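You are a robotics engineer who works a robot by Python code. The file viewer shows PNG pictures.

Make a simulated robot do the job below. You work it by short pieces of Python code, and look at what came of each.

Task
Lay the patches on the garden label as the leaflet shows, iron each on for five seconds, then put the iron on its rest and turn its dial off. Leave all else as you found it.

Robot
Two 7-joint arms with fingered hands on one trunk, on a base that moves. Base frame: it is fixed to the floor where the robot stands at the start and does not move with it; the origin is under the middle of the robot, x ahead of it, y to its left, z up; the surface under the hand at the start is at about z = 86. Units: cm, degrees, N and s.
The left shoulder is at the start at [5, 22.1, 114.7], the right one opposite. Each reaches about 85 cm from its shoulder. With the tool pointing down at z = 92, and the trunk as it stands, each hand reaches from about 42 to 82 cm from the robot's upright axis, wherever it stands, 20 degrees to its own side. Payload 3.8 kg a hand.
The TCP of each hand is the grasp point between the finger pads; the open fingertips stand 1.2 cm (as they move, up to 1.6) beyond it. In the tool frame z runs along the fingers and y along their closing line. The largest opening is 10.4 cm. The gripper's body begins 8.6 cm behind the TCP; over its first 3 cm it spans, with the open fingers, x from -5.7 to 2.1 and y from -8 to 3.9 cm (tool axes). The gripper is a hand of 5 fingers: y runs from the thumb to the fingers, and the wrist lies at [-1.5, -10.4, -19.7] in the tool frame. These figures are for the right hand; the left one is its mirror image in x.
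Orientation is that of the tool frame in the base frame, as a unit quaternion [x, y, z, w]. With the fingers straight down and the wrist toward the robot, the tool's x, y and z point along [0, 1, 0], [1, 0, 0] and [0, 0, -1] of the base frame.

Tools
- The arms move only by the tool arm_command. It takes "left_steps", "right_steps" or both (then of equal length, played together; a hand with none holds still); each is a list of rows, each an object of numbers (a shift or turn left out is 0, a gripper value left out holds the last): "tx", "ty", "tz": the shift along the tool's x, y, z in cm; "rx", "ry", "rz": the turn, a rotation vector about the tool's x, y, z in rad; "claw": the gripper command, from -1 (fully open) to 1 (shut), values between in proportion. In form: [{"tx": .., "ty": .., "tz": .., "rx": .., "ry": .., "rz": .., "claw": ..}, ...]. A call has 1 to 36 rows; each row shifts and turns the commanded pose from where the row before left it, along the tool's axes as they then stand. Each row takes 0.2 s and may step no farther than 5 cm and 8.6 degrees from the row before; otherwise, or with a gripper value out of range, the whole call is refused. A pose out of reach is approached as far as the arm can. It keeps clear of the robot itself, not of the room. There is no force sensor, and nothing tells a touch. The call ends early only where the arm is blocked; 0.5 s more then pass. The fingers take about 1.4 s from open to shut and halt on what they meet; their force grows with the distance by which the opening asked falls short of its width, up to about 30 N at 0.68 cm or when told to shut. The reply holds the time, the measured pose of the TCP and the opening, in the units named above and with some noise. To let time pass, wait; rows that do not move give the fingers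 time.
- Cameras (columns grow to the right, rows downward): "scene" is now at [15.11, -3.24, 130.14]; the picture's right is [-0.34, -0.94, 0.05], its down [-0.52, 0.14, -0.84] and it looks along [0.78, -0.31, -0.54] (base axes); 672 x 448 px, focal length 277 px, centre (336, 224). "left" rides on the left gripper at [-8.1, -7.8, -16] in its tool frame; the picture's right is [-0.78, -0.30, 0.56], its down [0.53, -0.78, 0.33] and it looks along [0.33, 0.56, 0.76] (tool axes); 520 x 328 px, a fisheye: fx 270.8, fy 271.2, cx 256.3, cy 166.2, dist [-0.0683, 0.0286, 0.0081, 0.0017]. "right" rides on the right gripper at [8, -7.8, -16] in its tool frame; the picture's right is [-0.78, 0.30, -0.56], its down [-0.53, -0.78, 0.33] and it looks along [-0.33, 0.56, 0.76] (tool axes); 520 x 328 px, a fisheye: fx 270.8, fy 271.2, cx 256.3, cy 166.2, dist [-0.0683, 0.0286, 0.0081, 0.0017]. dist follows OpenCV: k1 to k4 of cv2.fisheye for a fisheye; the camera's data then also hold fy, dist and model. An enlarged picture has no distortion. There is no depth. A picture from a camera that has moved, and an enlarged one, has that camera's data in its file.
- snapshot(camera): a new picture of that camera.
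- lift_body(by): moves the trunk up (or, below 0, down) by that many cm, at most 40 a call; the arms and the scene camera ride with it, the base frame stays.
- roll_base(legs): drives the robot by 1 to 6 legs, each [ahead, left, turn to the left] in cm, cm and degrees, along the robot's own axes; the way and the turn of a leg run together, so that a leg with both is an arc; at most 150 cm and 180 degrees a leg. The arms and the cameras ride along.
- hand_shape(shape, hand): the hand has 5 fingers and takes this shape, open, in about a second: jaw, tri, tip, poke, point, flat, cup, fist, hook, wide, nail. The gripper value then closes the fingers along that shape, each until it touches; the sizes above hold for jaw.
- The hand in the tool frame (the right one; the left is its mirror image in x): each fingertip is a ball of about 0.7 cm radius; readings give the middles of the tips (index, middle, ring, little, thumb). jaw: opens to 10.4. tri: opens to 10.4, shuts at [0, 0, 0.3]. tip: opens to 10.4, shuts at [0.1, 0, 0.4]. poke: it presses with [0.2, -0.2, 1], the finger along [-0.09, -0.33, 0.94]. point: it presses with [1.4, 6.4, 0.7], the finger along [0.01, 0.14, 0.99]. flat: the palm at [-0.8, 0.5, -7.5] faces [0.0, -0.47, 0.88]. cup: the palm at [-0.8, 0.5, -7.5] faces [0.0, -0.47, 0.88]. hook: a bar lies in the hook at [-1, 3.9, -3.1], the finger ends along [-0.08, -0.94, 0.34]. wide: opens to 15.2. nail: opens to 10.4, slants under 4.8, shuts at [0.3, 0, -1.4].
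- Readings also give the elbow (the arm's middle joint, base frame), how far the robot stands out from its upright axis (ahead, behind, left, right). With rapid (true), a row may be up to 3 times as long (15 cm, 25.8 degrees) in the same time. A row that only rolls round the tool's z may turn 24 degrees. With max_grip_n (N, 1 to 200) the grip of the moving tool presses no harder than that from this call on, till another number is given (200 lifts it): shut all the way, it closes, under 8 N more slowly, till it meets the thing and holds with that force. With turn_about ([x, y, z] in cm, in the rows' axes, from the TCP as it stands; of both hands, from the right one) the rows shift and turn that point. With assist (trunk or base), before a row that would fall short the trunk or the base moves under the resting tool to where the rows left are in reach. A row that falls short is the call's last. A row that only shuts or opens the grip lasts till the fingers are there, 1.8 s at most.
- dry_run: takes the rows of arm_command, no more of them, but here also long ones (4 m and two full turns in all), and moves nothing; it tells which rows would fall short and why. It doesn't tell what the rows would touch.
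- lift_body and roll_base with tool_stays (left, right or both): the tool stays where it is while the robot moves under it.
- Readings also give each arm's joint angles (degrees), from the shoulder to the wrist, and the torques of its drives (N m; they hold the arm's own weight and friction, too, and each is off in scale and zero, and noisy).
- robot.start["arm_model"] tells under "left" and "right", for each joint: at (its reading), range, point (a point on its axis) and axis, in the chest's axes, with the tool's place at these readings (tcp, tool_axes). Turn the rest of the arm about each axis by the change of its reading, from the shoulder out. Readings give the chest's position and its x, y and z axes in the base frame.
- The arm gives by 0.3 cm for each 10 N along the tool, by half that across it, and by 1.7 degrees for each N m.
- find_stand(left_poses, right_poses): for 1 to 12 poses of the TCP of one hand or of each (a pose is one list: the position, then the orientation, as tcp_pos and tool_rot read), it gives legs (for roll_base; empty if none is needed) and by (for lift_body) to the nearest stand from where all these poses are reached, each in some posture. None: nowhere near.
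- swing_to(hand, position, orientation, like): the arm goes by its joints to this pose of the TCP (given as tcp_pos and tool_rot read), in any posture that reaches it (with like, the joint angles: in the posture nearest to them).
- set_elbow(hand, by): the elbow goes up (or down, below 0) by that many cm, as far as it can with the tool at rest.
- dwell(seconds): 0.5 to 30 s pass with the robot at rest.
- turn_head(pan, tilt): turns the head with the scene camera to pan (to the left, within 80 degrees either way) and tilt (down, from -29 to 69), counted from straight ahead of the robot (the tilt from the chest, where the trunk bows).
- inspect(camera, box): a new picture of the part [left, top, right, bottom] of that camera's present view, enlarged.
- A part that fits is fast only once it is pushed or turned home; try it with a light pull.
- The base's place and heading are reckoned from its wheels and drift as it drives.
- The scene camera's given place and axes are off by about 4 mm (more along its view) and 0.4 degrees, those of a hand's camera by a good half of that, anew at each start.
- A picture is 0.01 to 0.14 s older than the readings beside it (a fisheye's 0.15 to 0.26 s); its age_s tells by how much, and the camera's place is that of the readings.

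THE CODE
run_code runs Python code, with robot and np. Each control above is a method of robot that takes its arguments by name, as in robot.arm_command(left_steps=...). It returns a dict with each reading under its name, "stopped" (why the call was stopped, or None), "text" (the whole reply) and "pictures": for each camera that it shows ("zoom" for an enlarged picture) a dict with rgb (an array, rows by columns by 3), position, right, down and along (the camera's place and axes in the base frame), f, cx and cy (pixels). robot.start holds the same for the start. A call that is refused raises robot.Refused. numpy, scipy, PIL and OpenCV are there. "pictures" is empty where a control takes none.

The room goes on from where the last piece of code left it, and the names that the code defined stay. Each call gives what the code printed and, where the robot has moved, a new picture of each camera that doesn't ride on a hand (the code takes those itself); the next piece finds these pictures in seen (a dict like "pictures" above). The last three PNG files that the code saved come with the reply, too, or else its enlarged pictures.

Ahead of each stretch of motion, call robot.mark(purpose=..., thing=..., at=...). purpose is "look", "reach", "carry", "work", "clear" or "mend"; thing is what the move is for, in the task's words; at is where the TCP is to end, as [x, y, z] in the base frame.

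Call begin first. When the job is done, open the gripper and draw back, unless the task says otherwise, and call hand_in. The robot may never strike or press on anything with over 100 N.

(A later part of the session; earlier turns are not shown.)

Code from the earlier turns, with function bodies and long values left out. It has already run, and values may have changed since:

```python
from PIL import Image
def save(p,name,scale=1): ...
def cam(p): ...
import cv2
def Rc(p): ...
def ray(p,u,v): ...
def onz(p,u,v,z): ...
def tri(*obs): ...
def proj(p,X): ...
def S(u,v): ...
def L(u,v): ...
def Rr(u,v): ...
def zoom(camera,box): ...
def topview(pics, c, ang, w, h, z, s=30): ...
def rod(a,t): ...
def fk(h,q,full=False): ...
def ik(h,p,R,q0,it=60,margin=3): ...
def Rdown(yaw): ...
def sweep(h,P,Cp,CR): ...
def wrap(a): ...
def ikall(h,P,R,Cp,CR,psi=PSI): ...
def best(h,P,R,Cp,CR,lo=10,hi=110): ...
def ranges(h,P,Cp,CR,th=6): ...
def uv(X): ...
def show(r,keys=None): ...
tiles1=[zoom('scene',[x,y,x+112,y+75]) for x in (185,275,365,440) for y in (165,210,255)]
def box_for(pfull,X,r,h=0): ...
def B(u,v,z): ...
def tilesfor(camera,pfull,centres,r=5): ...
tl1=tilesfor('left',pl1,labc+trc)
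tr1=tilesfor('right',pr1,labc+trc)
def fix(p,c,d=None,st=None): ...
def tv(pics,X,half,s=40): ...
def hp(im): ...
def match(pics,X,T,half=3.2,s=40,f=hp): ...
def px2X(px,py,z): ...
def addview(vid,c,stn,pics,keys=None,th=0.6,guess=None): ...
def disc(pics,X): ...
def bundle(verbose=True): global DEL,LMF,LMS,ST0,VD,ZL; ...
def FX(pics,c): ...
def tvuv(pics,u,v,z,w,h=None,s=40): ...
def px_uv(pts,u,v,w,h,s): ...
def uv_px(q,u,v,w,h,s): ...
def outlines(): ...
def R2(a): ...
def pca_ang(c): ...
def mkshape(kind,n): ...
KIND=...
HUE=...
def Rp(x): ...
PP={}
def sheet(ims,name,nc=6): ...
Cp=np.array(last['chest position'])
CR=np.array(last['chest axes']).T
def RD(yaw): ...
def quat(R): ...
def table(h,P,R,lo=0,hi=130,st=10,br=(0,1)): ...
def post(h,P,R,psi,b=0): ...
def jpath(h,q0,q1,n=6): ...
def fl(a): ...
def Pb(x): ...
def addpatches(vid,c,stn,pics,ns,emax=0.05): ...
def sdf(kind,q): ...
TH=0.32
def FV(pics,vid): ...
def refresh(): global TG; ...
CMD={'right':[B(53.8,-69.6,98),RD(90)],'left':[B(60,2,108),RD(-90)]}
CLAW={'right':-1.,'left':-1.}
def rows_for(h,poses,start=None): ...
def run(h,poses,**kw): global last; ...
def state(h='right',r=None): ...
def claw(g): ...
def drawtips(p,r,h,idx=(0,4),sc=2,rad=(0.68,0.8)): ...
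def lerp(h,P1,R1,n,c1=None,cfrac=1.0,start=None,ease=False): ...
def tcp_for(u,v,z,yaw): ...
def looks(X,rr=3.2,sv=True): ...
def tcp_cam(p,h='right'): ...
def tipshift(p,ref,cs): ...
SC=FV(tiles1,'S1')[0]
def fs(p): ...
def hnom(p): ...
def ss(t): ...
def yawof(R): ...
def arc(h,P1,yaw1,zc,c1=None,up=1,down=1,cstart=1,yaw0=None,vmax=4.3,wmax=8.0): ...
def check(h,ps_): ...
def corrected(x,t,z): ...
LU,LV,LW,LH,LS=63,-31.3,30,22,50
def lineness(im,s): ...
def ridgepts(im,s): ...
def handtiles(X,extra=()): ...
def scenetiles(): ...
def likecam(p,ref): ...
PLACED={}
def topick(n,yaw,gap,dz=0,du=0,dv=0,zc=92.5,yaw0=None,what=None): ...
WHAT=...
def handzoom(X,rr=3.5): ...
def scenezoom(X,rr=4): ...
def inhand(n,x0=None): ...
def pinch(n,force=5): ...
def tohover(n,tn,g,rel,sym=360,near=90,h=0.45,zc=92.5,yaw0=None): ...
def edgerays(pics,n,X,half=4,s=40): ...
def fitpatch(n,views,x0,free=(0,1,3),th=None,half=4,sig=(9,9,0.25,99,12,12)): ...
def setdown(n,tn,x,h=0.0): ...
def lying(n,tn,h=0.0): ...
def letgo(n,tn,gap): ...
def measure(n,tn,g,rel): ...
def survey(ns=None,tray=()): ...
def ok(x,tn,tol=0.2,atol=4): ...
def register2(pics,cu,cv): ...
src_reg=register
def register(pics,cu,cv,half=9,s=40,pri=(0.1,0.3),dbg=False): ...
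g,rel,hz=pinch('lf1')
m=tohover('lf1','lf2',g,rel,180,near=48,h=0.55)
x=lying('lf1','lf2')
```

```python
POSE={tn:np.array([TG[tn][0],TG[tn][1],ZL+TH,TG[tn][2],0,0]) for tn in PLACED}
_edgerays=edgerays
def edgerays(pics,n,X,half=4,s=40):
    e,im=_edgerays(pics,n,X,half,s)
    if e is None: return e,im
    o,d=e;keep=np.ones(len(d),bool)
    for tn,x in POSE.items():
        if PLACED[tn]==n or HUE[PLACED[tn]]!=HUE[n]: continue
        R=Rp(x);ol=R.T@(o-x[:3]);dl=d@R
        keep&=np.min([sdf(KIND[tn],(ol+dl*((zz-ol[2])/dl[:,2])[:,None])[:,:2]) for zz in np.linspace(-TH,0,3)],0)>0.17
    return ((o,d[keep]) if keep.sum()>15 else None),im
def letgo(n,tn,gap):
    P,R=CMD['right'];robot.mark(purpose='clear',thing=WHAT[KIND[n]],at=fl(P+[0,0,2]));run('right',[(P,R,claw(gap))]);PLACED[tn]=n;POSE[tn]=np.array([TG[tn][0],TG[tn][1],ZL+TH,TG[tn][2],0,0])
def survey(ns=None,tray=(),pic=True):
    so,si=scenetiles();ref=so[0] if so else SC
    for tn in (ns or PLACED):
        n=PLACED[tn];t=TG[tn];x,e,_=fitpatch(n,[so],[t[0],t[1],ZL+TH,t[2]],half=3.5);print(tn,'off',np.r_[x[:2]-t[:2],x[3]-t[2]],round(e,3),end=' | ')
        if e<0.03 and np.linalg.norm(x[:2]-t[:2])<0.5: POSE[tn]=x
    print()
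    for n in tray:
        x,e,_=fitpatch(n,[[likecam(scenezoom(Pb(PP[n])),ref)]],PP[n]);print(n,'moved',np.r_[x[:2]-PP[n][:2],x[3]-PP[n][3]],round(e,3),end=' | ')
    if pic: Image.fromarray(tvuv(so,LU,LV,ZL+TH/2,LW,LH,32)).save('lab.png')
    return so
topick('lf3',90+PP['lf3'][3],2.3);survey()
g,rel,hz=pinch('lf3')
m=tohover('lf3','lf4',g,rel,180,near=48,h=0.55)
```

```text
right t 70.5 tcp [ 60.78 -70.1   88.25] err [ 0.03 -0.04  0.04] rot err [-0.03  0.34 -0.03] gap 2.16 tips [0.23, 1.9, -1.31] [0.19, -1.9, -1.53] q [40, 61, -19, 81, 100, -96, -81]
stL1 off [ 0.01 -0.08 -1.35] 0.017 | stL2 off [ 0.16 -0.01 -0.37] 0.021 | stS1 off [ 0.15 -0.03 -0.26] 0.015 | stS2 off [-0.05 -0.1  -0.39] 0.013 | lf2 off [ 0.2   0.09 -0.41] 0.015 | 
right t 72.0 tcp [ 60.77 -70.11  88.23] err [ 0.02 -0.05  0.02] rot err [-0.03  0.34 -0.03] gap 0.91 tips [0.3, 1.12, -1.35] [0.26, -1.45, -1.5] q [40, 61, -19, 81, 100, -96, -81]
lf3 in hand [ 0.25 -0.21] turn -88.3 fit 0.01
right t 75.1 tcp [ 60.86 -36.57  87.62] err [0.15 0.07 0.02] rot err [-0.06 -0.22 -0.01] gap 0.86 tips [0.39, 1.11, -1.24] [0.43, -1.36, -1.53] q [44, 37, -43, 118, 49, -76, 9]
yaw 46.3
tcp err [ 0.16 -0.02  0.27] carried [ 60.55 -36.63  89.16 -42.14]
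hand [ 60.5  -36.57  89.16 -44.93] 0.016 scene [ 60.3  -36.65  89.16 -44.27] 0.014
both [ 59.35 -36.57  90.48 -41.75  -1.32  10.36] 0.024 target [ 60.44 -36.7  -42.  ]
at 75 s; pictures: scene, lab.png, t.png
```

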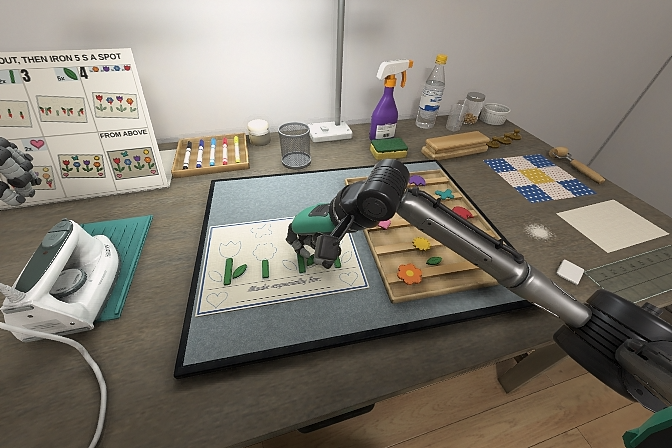

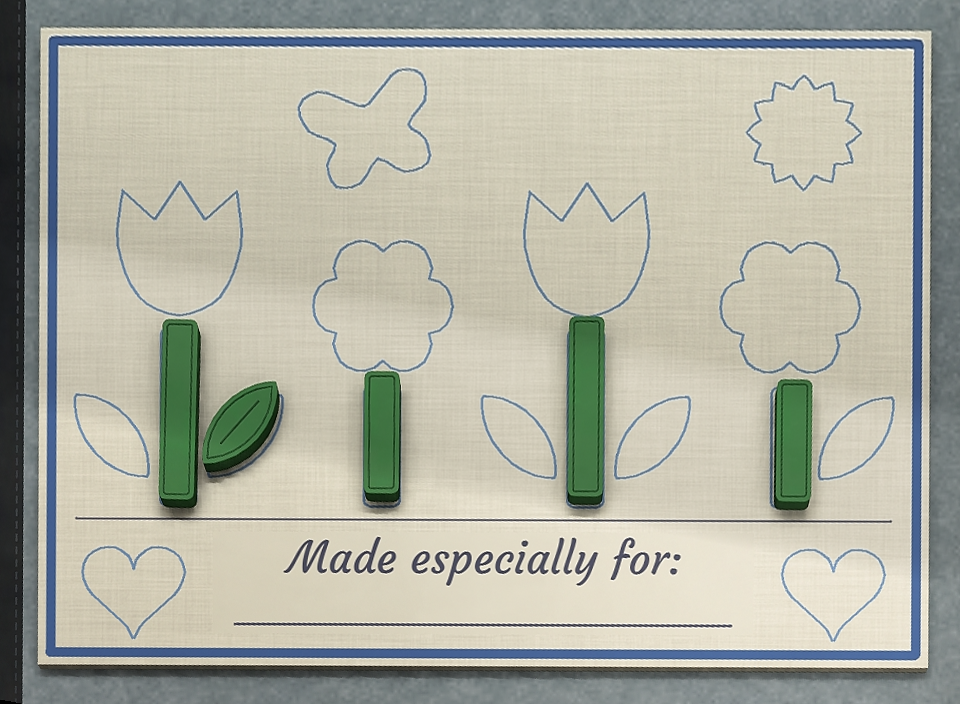

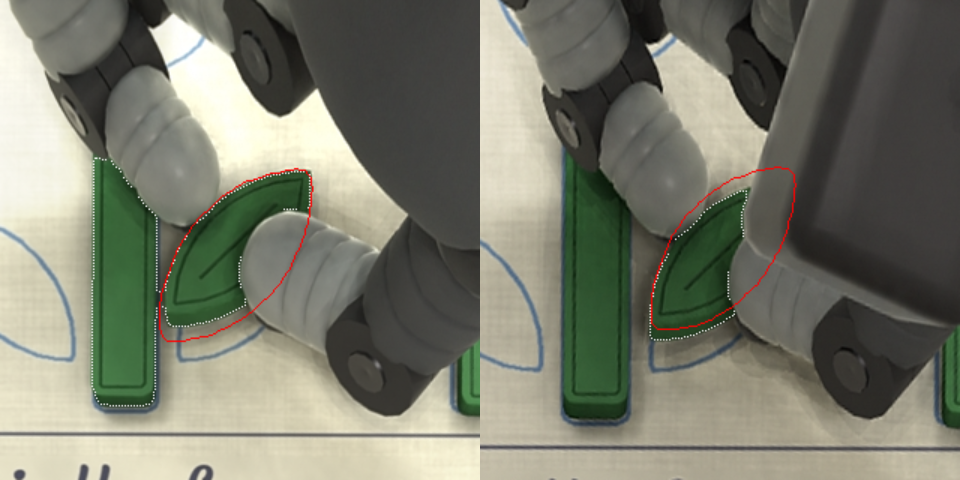

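```python
x=np.array([60.53+0.13,-36.62+0.04,88.9,-44,0,0])
x=setdown('lf3','lf4',x,0.37)
letgo('lf3','lf4',1.7);state()
# tray geometry around the floor leaves
vR=FV(tr1,'R1');vL=FV(tl1,'L1')
a_=tvuv(vR,75,-54,89.3,16,12,50);b_=tvuv(vL,75,-54,89.3,16,12,50);c_=tvuv(FV(tiles1,'S1'),75,-54,89.3,16,12,50);d_=tvuv(vR,56,-57,89.3,16,12,50)
for im,(u0,v0) in ((a_,(75,-54)),(b_,(75,-54)),(c_,(75,-54)),(d_,(56,-57))):
    for k in range(-8,9):
        q=uv_px([u0+k,v0+k],u0,v0,16,12,50).astype(int)
        cv2.line(im,(q[0],0),(q[0],12),(255,0,0),1);cv2.putText(im,str(v0+k),(q[0]-12,24),0,0.35,(0,0,0),1)
        cv2.line(im,(0,q[1]),(12,q[1]),(255,0,0),1);cv2.putText(im,str(u0+k),(14,q[1]+4),0,0.35,(0,0,0),1)
sheet([a_,b_,c_,d_],'t.png',2)
```

```text
right t 75.9 tcp [ 60.57 -36.76  87.33] err [ 0.07 -0.01 -0.09] rot err [-0.06 -0.22 -0.06] gap 0.86 tips [0.39, 1.11, -1.24] [0.43, -1.36, -1.53] q [44, 38, -43, 118, 51, -76, 7]
lf3 lies off by [-0.16 -0.14 -0.28] fit 0.017
right t 77.2 tcp [ 60.56 -36.75  87.32] err [ 0.07  0.   -0.1 ] rot err [-0.06 -0.22 -0.06] gap 1.71 tips [0.34, 1.65, -1.25] [0.35, -1.67, -1.44] q [44, 38, -43, 118, 51, -76, 7]
at 77 s; pictures: scene, z2.png, t.png
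```

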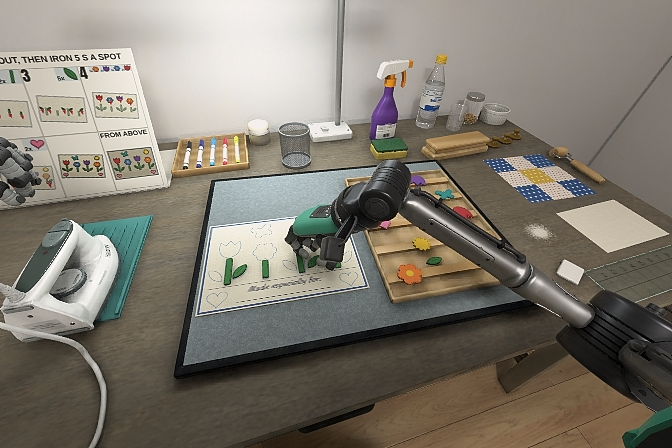

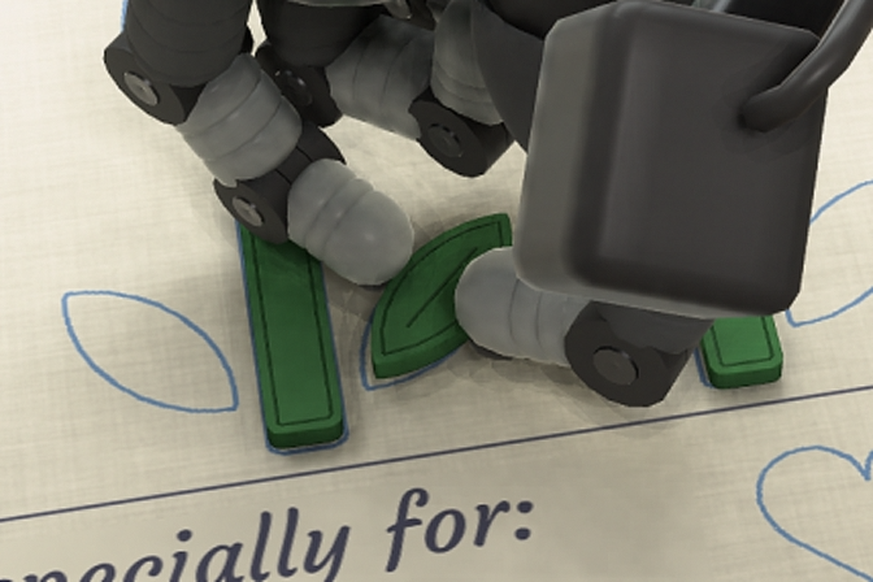

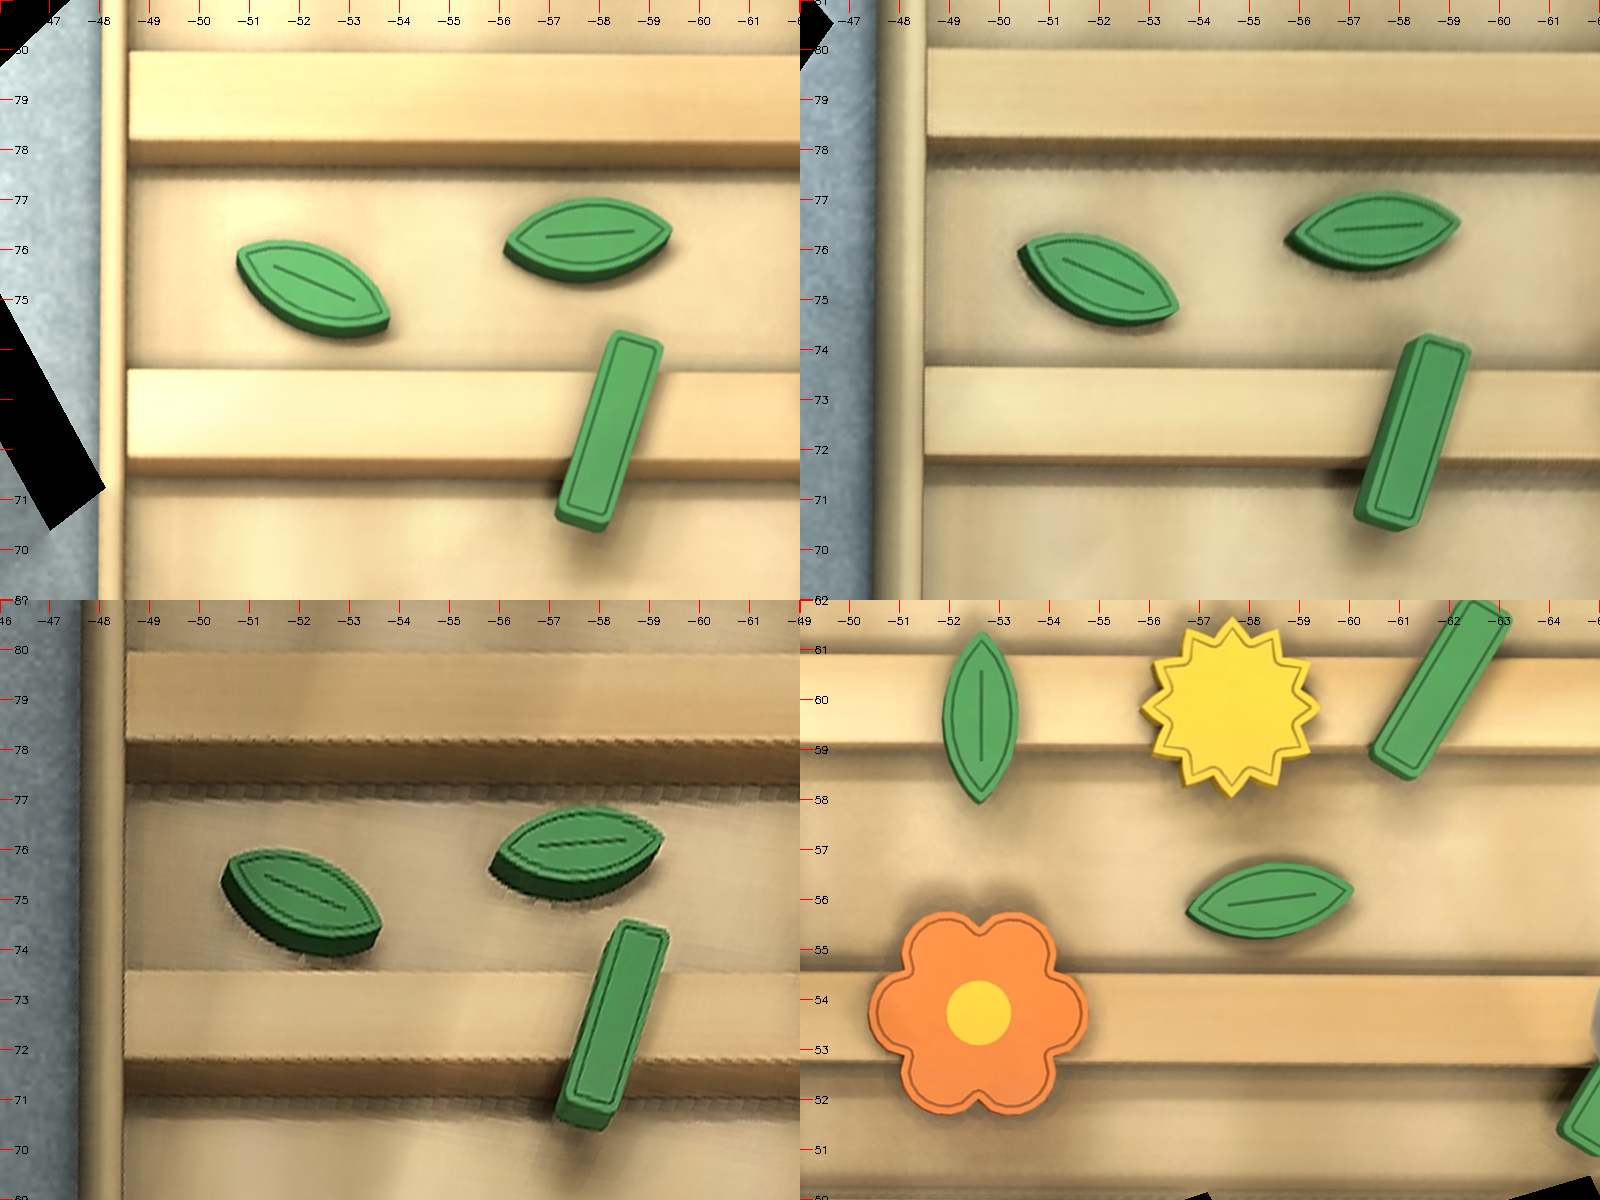

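```python
x=PP['lf2'];yaw=x[3]+180;GP=np.array([0.15,-0.1,0]);P,R=tcp_for(x[0],x[1],90.9,yaw)
robot.mark(purpose='reach',thing='leaf patch',at=fl(P-[0,0,1.4]))
ps_=arc('right',np.r_[P[:2],93.5],yaw,93.5,up=1,down=0);assert check('right',ps_);run('right',ps_)
r=robot.hand_shape(shape='tip',hand='right');CLAW['right']=-1;last=r;state()
ps_=lerp('right',P,R,5,claw(3.7),0.6)+[(P,R,None)]*2;run('right',ps_);state();print(last['right_fingertips'])
so=survey(pic=False)
za,zb=looks(Pb(x)+[0,0,1],4)
```

```text
right t 80.6 tcp [ 56.25 -58.14  93.66] err [0.03 0.34 0.16] rot err [-0.21 -0.15 -0.21] gap 9.06 tips [0.04, 5.87, 0.14] [0.1, -5.87, 0.18] q [39, 61, -20, 105, 104, -96, -66]
right t 82.5 tcp [ 56.31 -58.42  90.92] err [0.09 0.06 0.02] rot err [-0.23 -0.04 -0.32] gap 3.91 tips [0.04, 2.62, 0.38] [0.05, -2.79, 0.35] q [36, 61, -20, 104, 102, -94, -68]
[[0.04, 2.62, 0.38], [-0.91, -0.49, -4.7], [-2.52, -0.67, -5.46], [-3.72, -0.78, -6.15], [0.05, -2.79, 0.35]]
stL1 off [ 0.01 -0.08 -1.38] 0.017 | stL2 off [0.17 0.16 1.3 ] 0.013 | stS1 off [ 0.15 -0.03 -0.22] 0.015 | stS2 off [-0.05 -0.1  -0.34] 0.014 | lf2 off [ 0.2   0.1  -0.47] 0.016 | lf4 off [-0.07 -0.18 -1.9 ] 0.022 |
at 82 s; pictures: scene, z1.png, z2.png
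```

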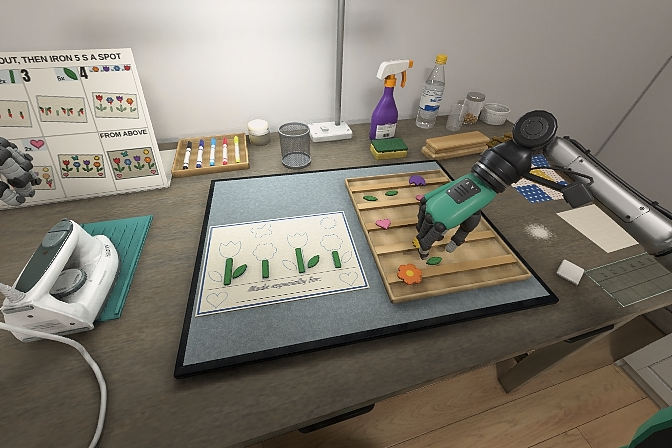

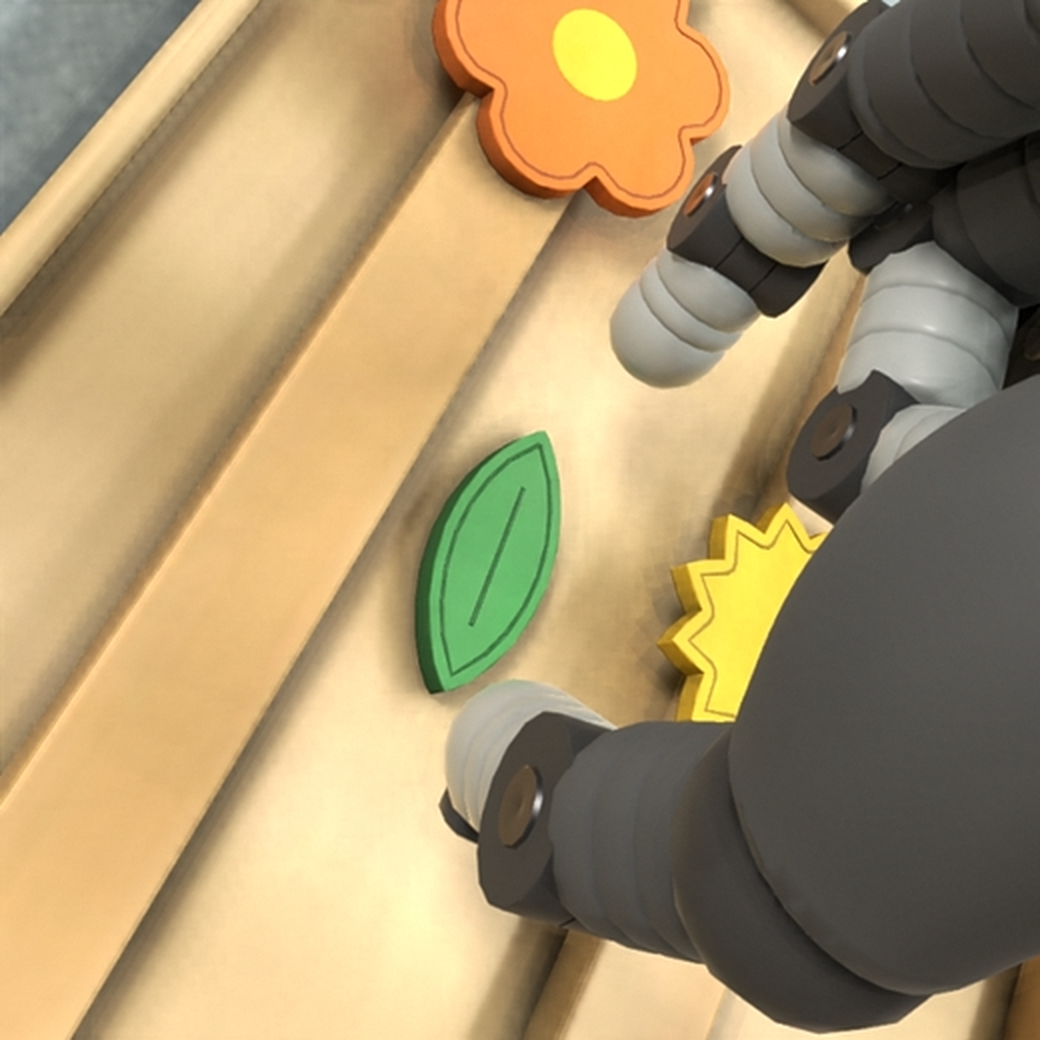

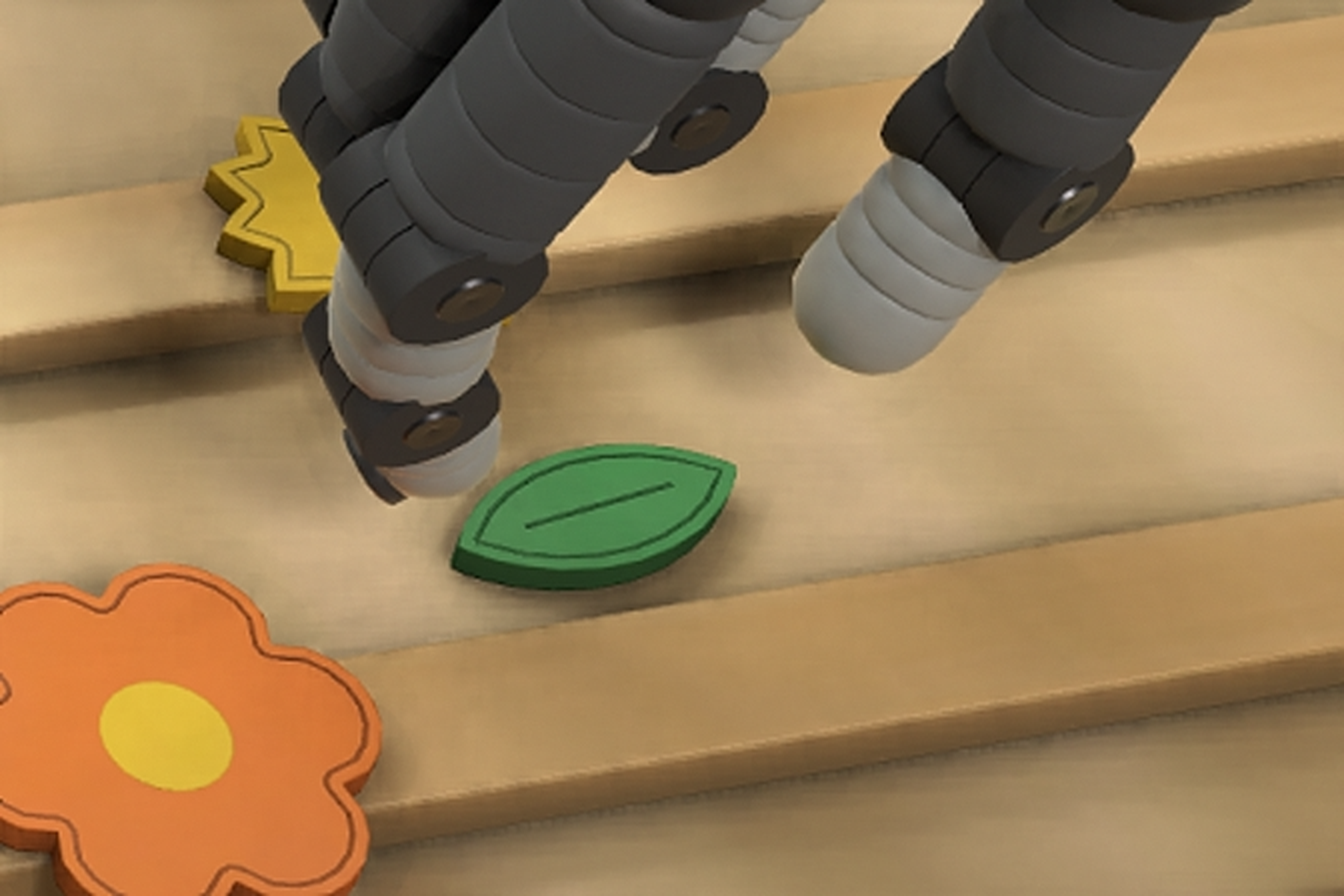

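```python
a=fix(hnom(za),'right');b=likecam(zb,so[0]);Pt,Rt=CMD['right']
for nm,pa_,pb_ in [('index ball',(668,328),(441,436)),('thumb ball',(520,753),(872,297)),('DIP cap',(703,194),(432,428)),('IP cap',(520,805),(1071,205)),('leaf L',(543,432),(457,546)),('leaf R',(441,692),(735,464)),('vein L',(523,488),(526,526)),('vein R',(471,625),(673,485))]:
    X,e=tri((a,pa_[0]/2,pa_[1]/2),(b,pb_[0]/2,pb_[1]/2));print(nm,uv(X),'tool',Rt.T@(X-Pt),e)
```

```text
index ball [ 55.8  -56.08  90.93] tool [ 0.09  2.43 -0.03] [0.02 0.02]
thumb ball [ 56.5  -61.2   91.06] tool [ 0.08 -2.73 -0.16] [0.04 0.04]
DIP cap [ 54.95 -55.24  92.22] tool [ 0.83  3.37 -1.32] [0.01 0.01]
IP cap [ 55.81 -62.3   93.03] tool [ 0.91 -3.73 -2.13] [0.03 0.03]
leaf L [ 55.91 -56.93  88.75] tool [0.1  1.57 2.15] [0.03 0.03]
leaf R [ 56.34 -60.32  88.76] tool [ 0.12 -1.84  2.14] [0.04 0.04]
vein L [ 56.   -57.73  88.8 ] tool [0.12 0.77 2.1 ] [0.01 0.01]
vein R [ 56.23 -59.51  88.8 ] tool [ 0.13 -1.03  2.1 ] [0. 0.]
at 82 s; pictures: none, as the robot has not moved
```

```python
P,R=CMD['right'];P=np.r_[P[:2],89.1]
run('right',[(P+[0,0,0.9],R,None),(P+[0,0,0.25],R,None),(P,R,None)]);state()
run('right',[(P,R,1.0)],max_grip_n=4);state()
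za,zb=looks(Pb(x)+[0,0,0],3,False);save(zb,'z0.png',1.5)
robot.mark(purpose='carry',thing='leaf patch',at=fl(B(*TG['lf1'][:2],89.2)))
run('right',[(P+[0,0,0.5],R,None),(P+[0,0,1.2],R,None),(P+[0,0,2],R,None)]);state()
za,zb=looks(Pb(x)+[0,0,1],4)
```

```text
right t 83.4 tcp [ 56.26 -58.46  89.1 ] err [0.05 0.02 0.  ] rot err [-0.23 -0.04 -0.21] gap 3.8 tips [0.04, 2.62, 0.38] [0.01, -2.74, 0.28] q [34, 61, -20, 104, 101, -92, -70]
right t 84.5 tcp [ 56.18 -58.44  89.28] err [-0.04  0.04  0.18] rot err [-0.21 -0.15 -0.32] gap 2.58 tips [0.03, 2.03, 0.45] [0.01, -1.92, 0.28] q [34, 61, -20, 104, 101, -92, -70]
right t 85.6 tcp [ 56.27 -58.31  90.98] err [ 0.06  0.16 -0.12] rot err [-0.23 -0.04 -0.32] gap 1.17 tips [0.12, 1.25, 0.31] [0.01, -1.27, 0.32] q [37, 62, -21, 104, 103, -93, -68]
at 86 s; pictures: scene, z0.png, z1.png, z2.png
```

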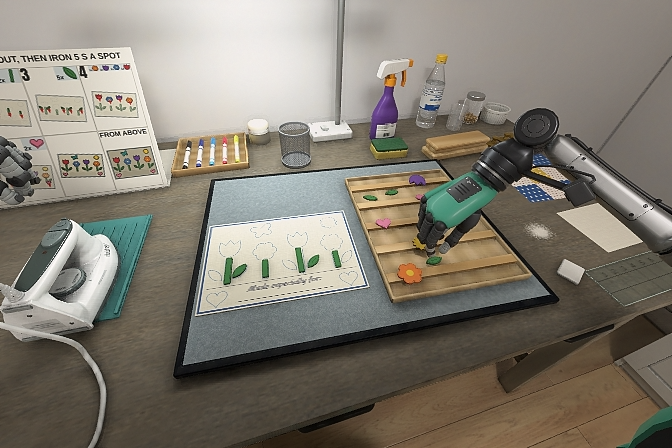

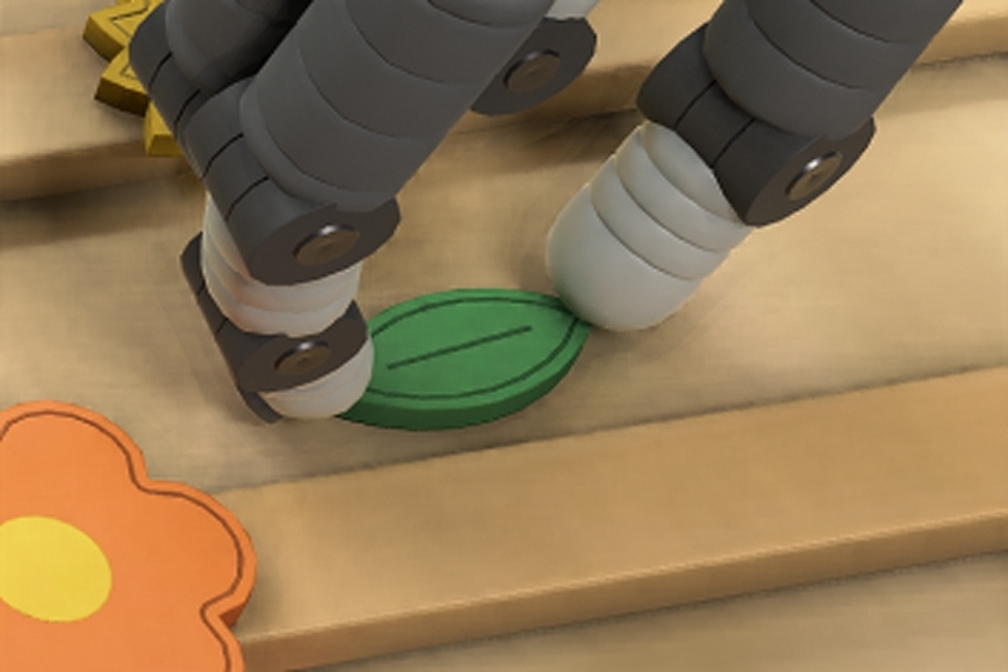

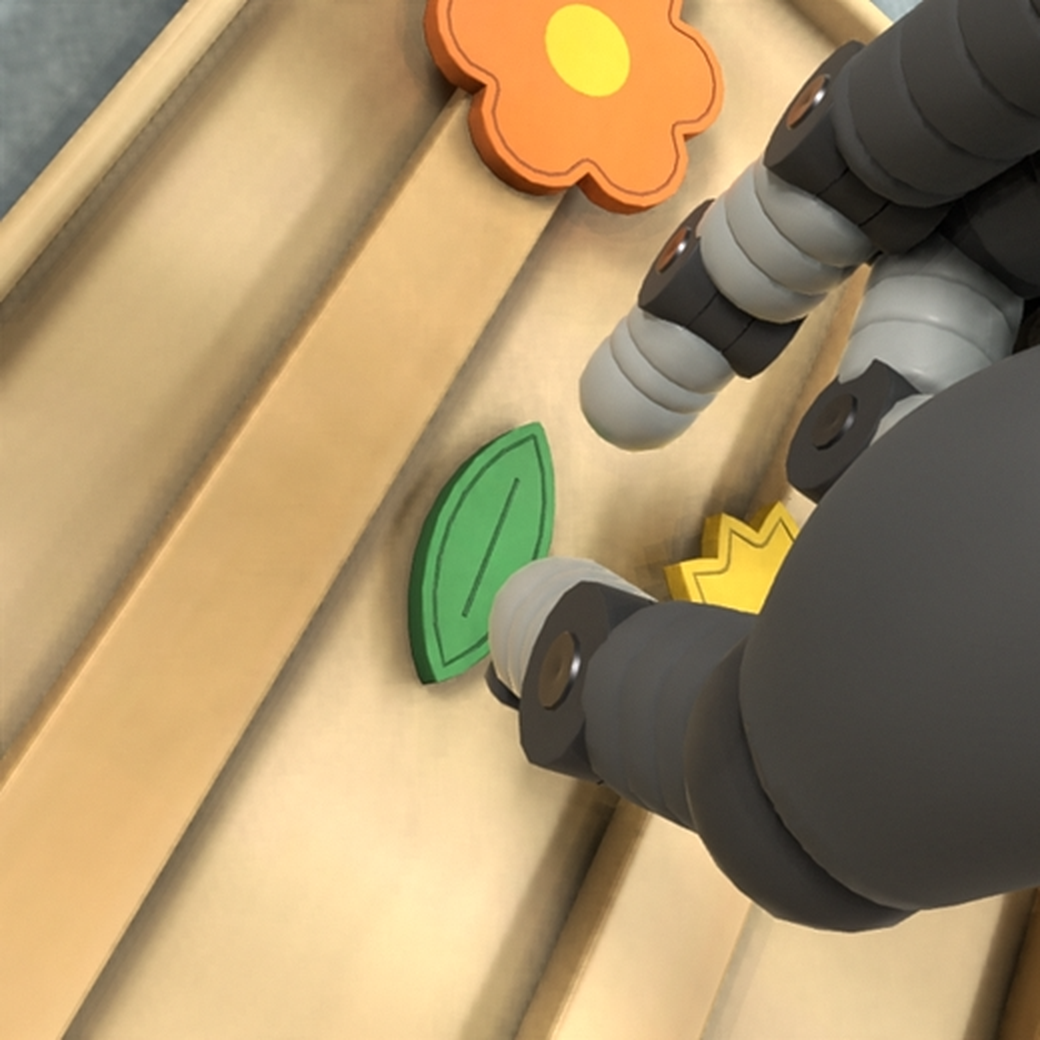

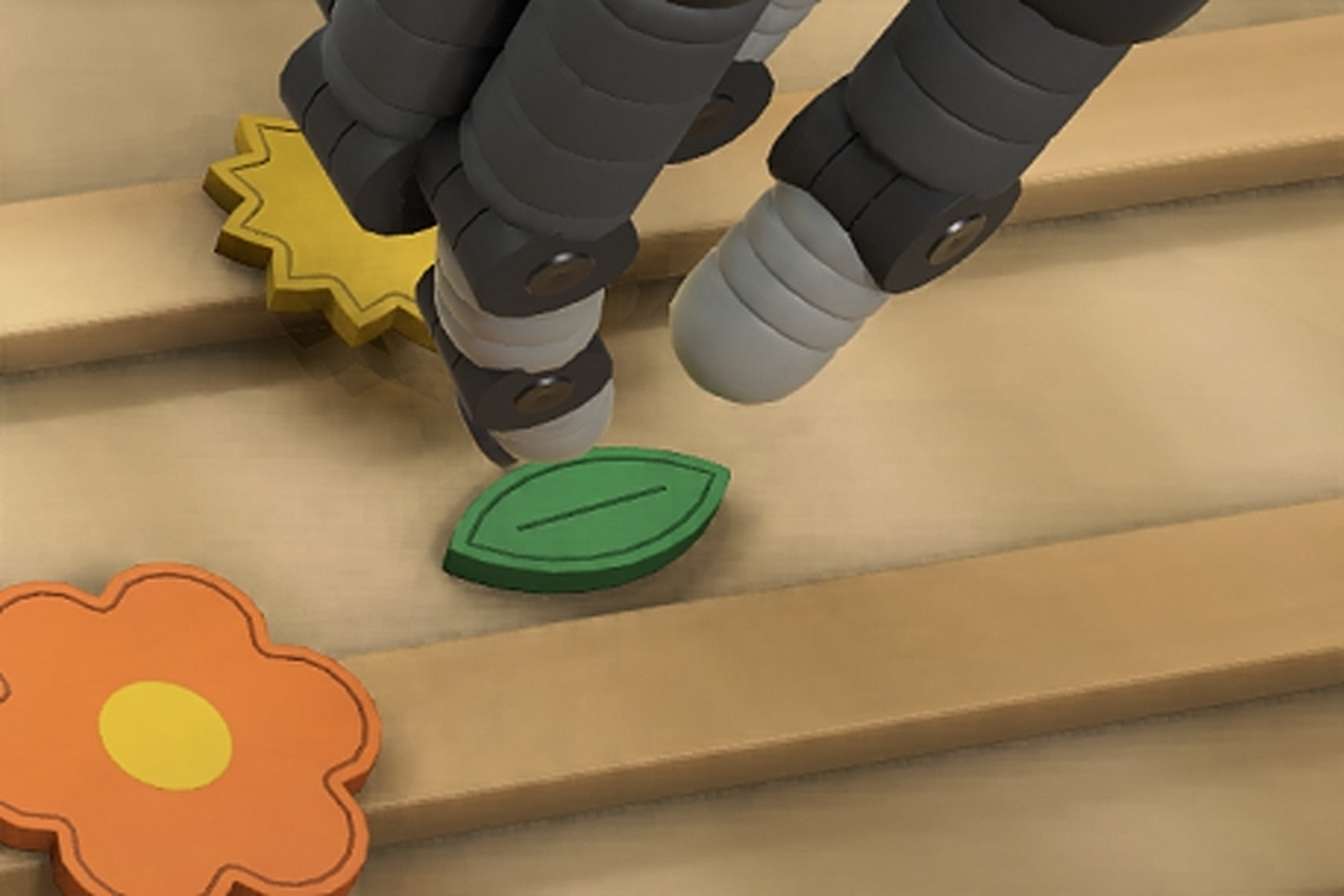

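```python
so,si=scenetiles();x,e,_=fitpatch('lf2',[[likecam(zb,so[0])]],PP['lf2']);print(x,e);PP['lf2']=x
GP=np.array([0.27,-0.15,0]);yaw=91.5;P,R=tcp_for(x[0],x[1],x[2]-1.55,yaw)
robot.mark(purpose='mend',thing='leaf patch',at=fl(P))
run('right',lerp('right',np.r_[P[:2],91.8],R,2))
r=robot.hand_shape(shape='nail',hand='right');CLAW['right']=-1;last=r
c=claw(3.4);ps_=[(np.r_[P[:2],z],R,cc) for z,cc in ((91.7,-.4),(91.5,c),(91.2,c),(90.8,c),(90.2,c),(89.5,c),(88.9,c),(88.7,c),(88.7,c))]
run('right',ps_);state()
za,zb=looks(Pb(x)+[0,0,1],4.5)
```

```text
[ 56.06 -58.48  88.83 -82.54   0.     0.  ] 0.015187889712303448
right t 89.8 tcp [ 56.34 -58.32  88.77] err [ 0.01 -0.    0.07] rot err [ 0.24 -0.09  0.29] gap 3.33 tips [0.23, 2.37, -1.33] [0.09, -2.52, -1.5] q [31, 63, -19, 106, 102, -87, -66]
at 90 s; pictures: scene, z1.png, z2.png
```

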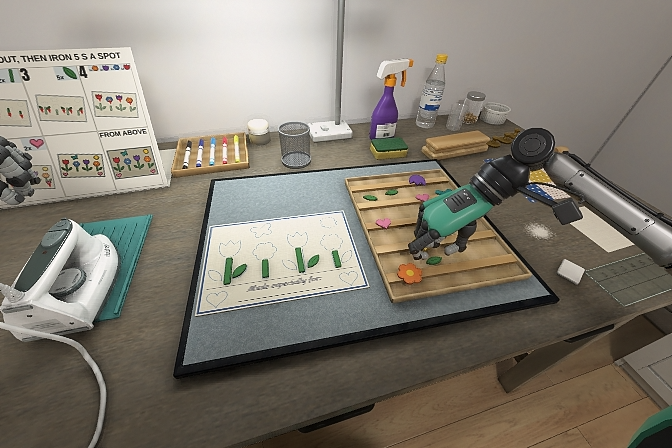

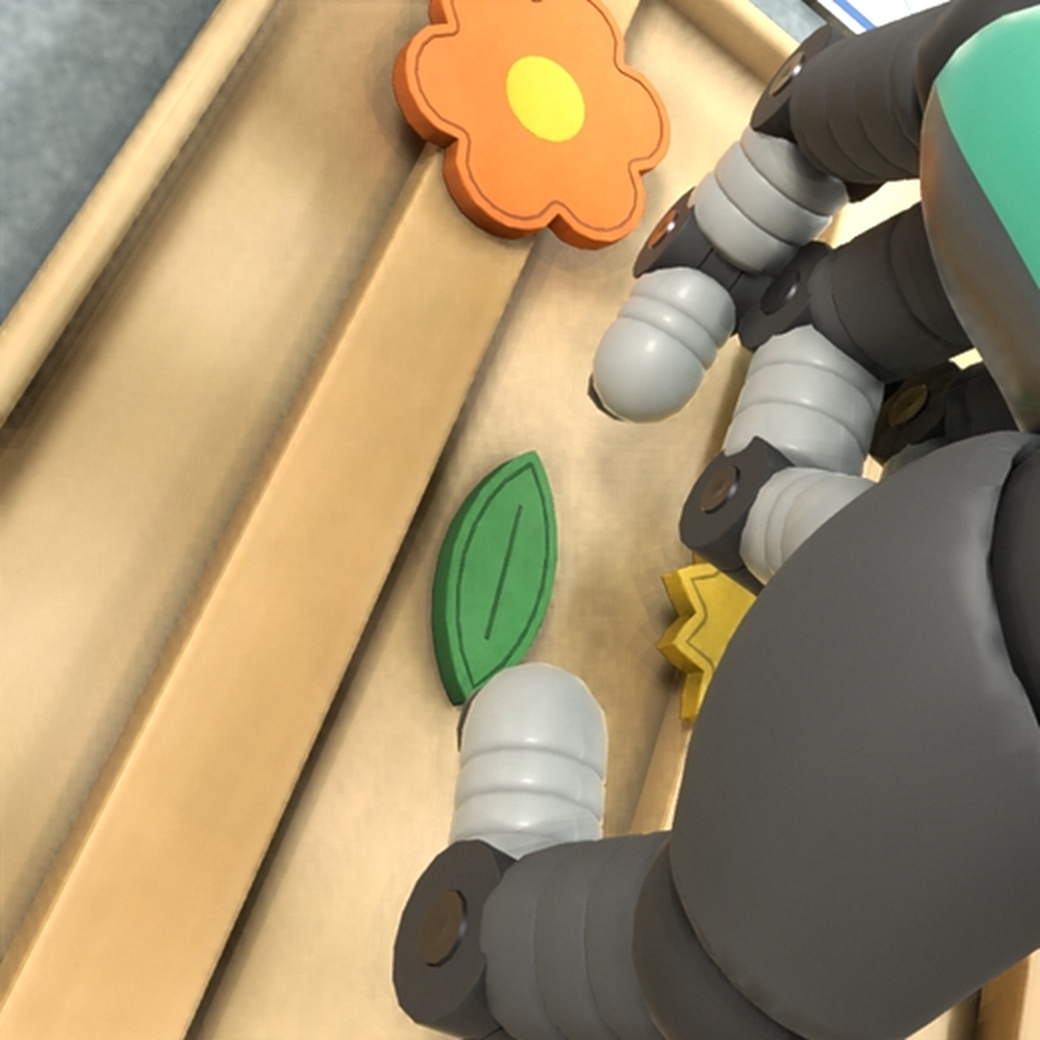

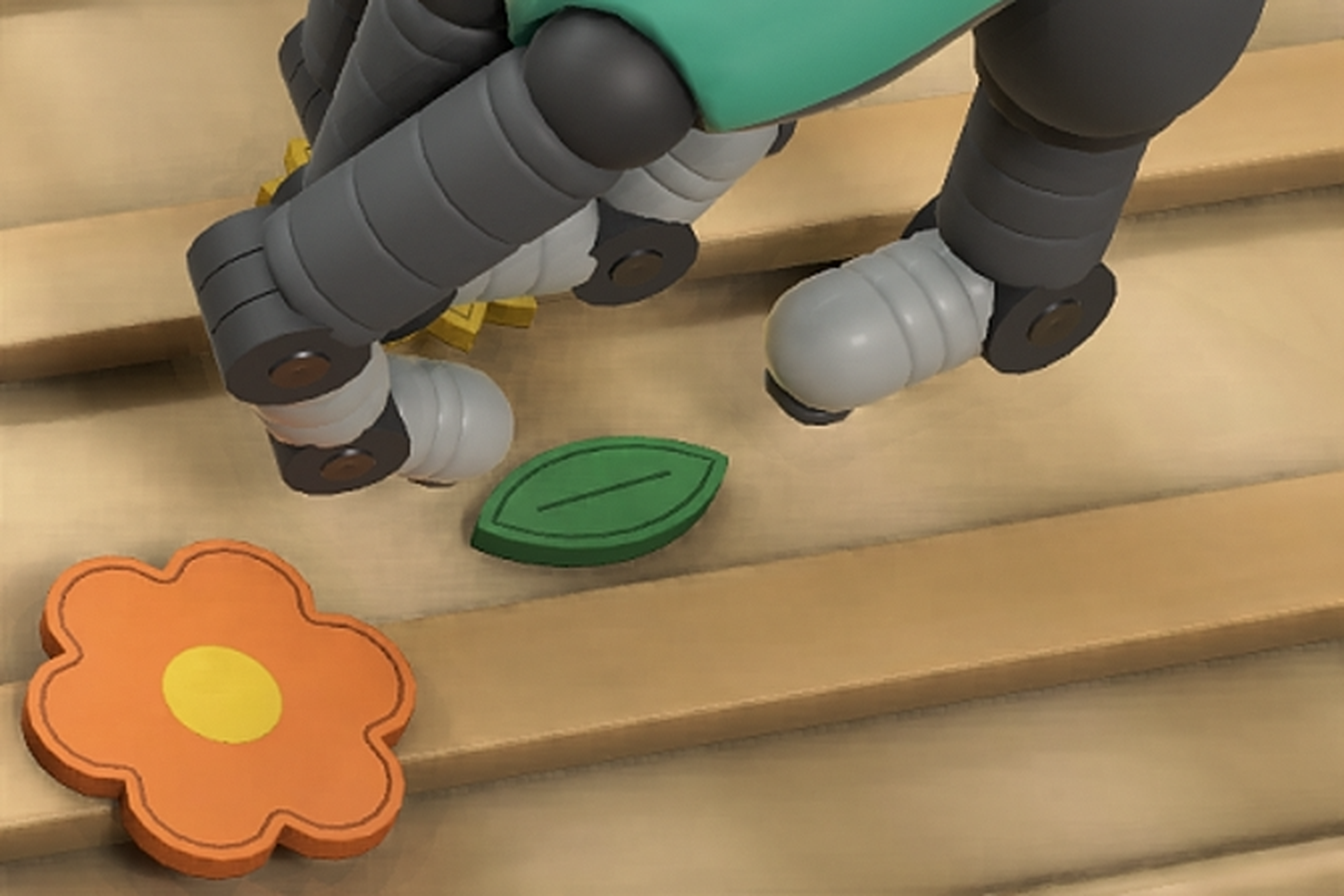

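```python
a=fix(hnom(za),'right');b=likecam(zb,so[0]);Pt,Rt=CMD['right']
for nm,pa_,pb_ in [('index ball',(651,364),(453,423)),('thumb ball',(534,736),(838,337)),('DIP cap',(663,233),(348,464)),('PIP cap',(787,77),(300,369)),('IP cap',(441,927),(1055,321)),('mid cap',(720,487),(636,267)),('leaf L',(534,452),(476,520)),('vein L',(520,505),(538,510)),('vein R',(487,638),(670,472)),('disc',(545,98),(222,693))]:
    X,e=tri((a,pa_[0]/2,pa_[1]/2),(b,pb_[0]/2,pb_[1]/2));print(nm,uv(X),'tool',Rt.T@(X-Pt),e)
```

```text
index ball [ 56.01 -56.06  90.69] tool [ 0.26  2.27 -1.99] [0.01 0.01]
thumb ball [ 56.19 -60.9   90.81] tool [ 0.2  -2.57 -2.11] [0.08 0.08]
DIP cap [ 55.44 -54.48  90.97] tool [ 0.78  3.86 -2.27] [0.04 0.04]
PIP cap [ 55.16 -53.24  93.18] tool [ 1.03  5.11 -4.48] [0.04 0.04]
IP cap [ 55.63 -63.12  91.29] tool [ 0.82 -4.78 -2.59] [0.05 0.05]
mid cap [ 56.47 -58.03  92.35] tool [-0.15  0.29 -3.65] [0.04 0.04]
leaf L [ 55.93 -56.87  88.75] tool [ 0.36  1.46 -0.05] [0.07 0.07]
vein L [ 55.97 -57.64  88.76] tool [ 0.34  0.69 -0.06] [0.03 0.03]
vein R [ 56.18 -59.41  88.8 ] tool [ 0.17 -1.08 -0.1 ] [0.03 0.03]
disc [ 53.75 -52.61  89.53] tool [ 2.43  5.78 -0.83] [0.04 0.04]
at 90 s; pictures: none, as the robot has not moved
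```

```python
P,R=tcp_for(x[0]+0.03,x[1]-0.05,87.28,90.3)
run('right',[(P+[0,0,0.7],R,None),(P+[0,0,0.2],R,None),(P,R,None)]);state()
g,rel,hz=pinch('lf2');save(hz,'z0.png',1.5)
robot.mark(purpose='carry',thing='leaf patch',at=fl(B(*TG['lf1'][:2],87.5)))
run('right',[(P+[0,0,0.6],R,None),(P+[0,0,1.3],R,None),(P+[0,0,2.1],R,None)]);state()
za,zb=looks(Pb(x)+[0,0,1.5],4.5)
```

```text
right t 90.8 tcp [ 56.38 -58.36  87.35] err [0.02 0.01 0.07] rot err [-0.01  0.11 -0.12] gap 3.35 tips [0.24, 2.38, -1.46] [0.09, -2.52, -1.5] q [29, 63, -20, 106, 101, -85, -66]
right t 91.9 tcp [ 56.36 -58.37  87.36] err [-0.    0.01  0.08] rot err [-0.01  0.11 -0.12] gap 2.45 tips [0.25, 1.82, -1.45] [0.21, -1.99, -1.5] q [29, 63, -20, 106, 101, -85, -66]
lf2 in hand [0.56 0.03] turn -159.2 fit 0.015
right t 93.0 tcp [ 56.33 -58.36  89.43] err [-0.03  0.01  0.05] rot err [-0.01  0.11 -0.12] gap 0.99 tips [0.33, 1.01, -1.43] [0.23, -1.34, -1.49] q [31, 64, -19, 107, 102, -87, -64]
at 93 s; pictures: scene, z0.png, z1.png, z2.png
```

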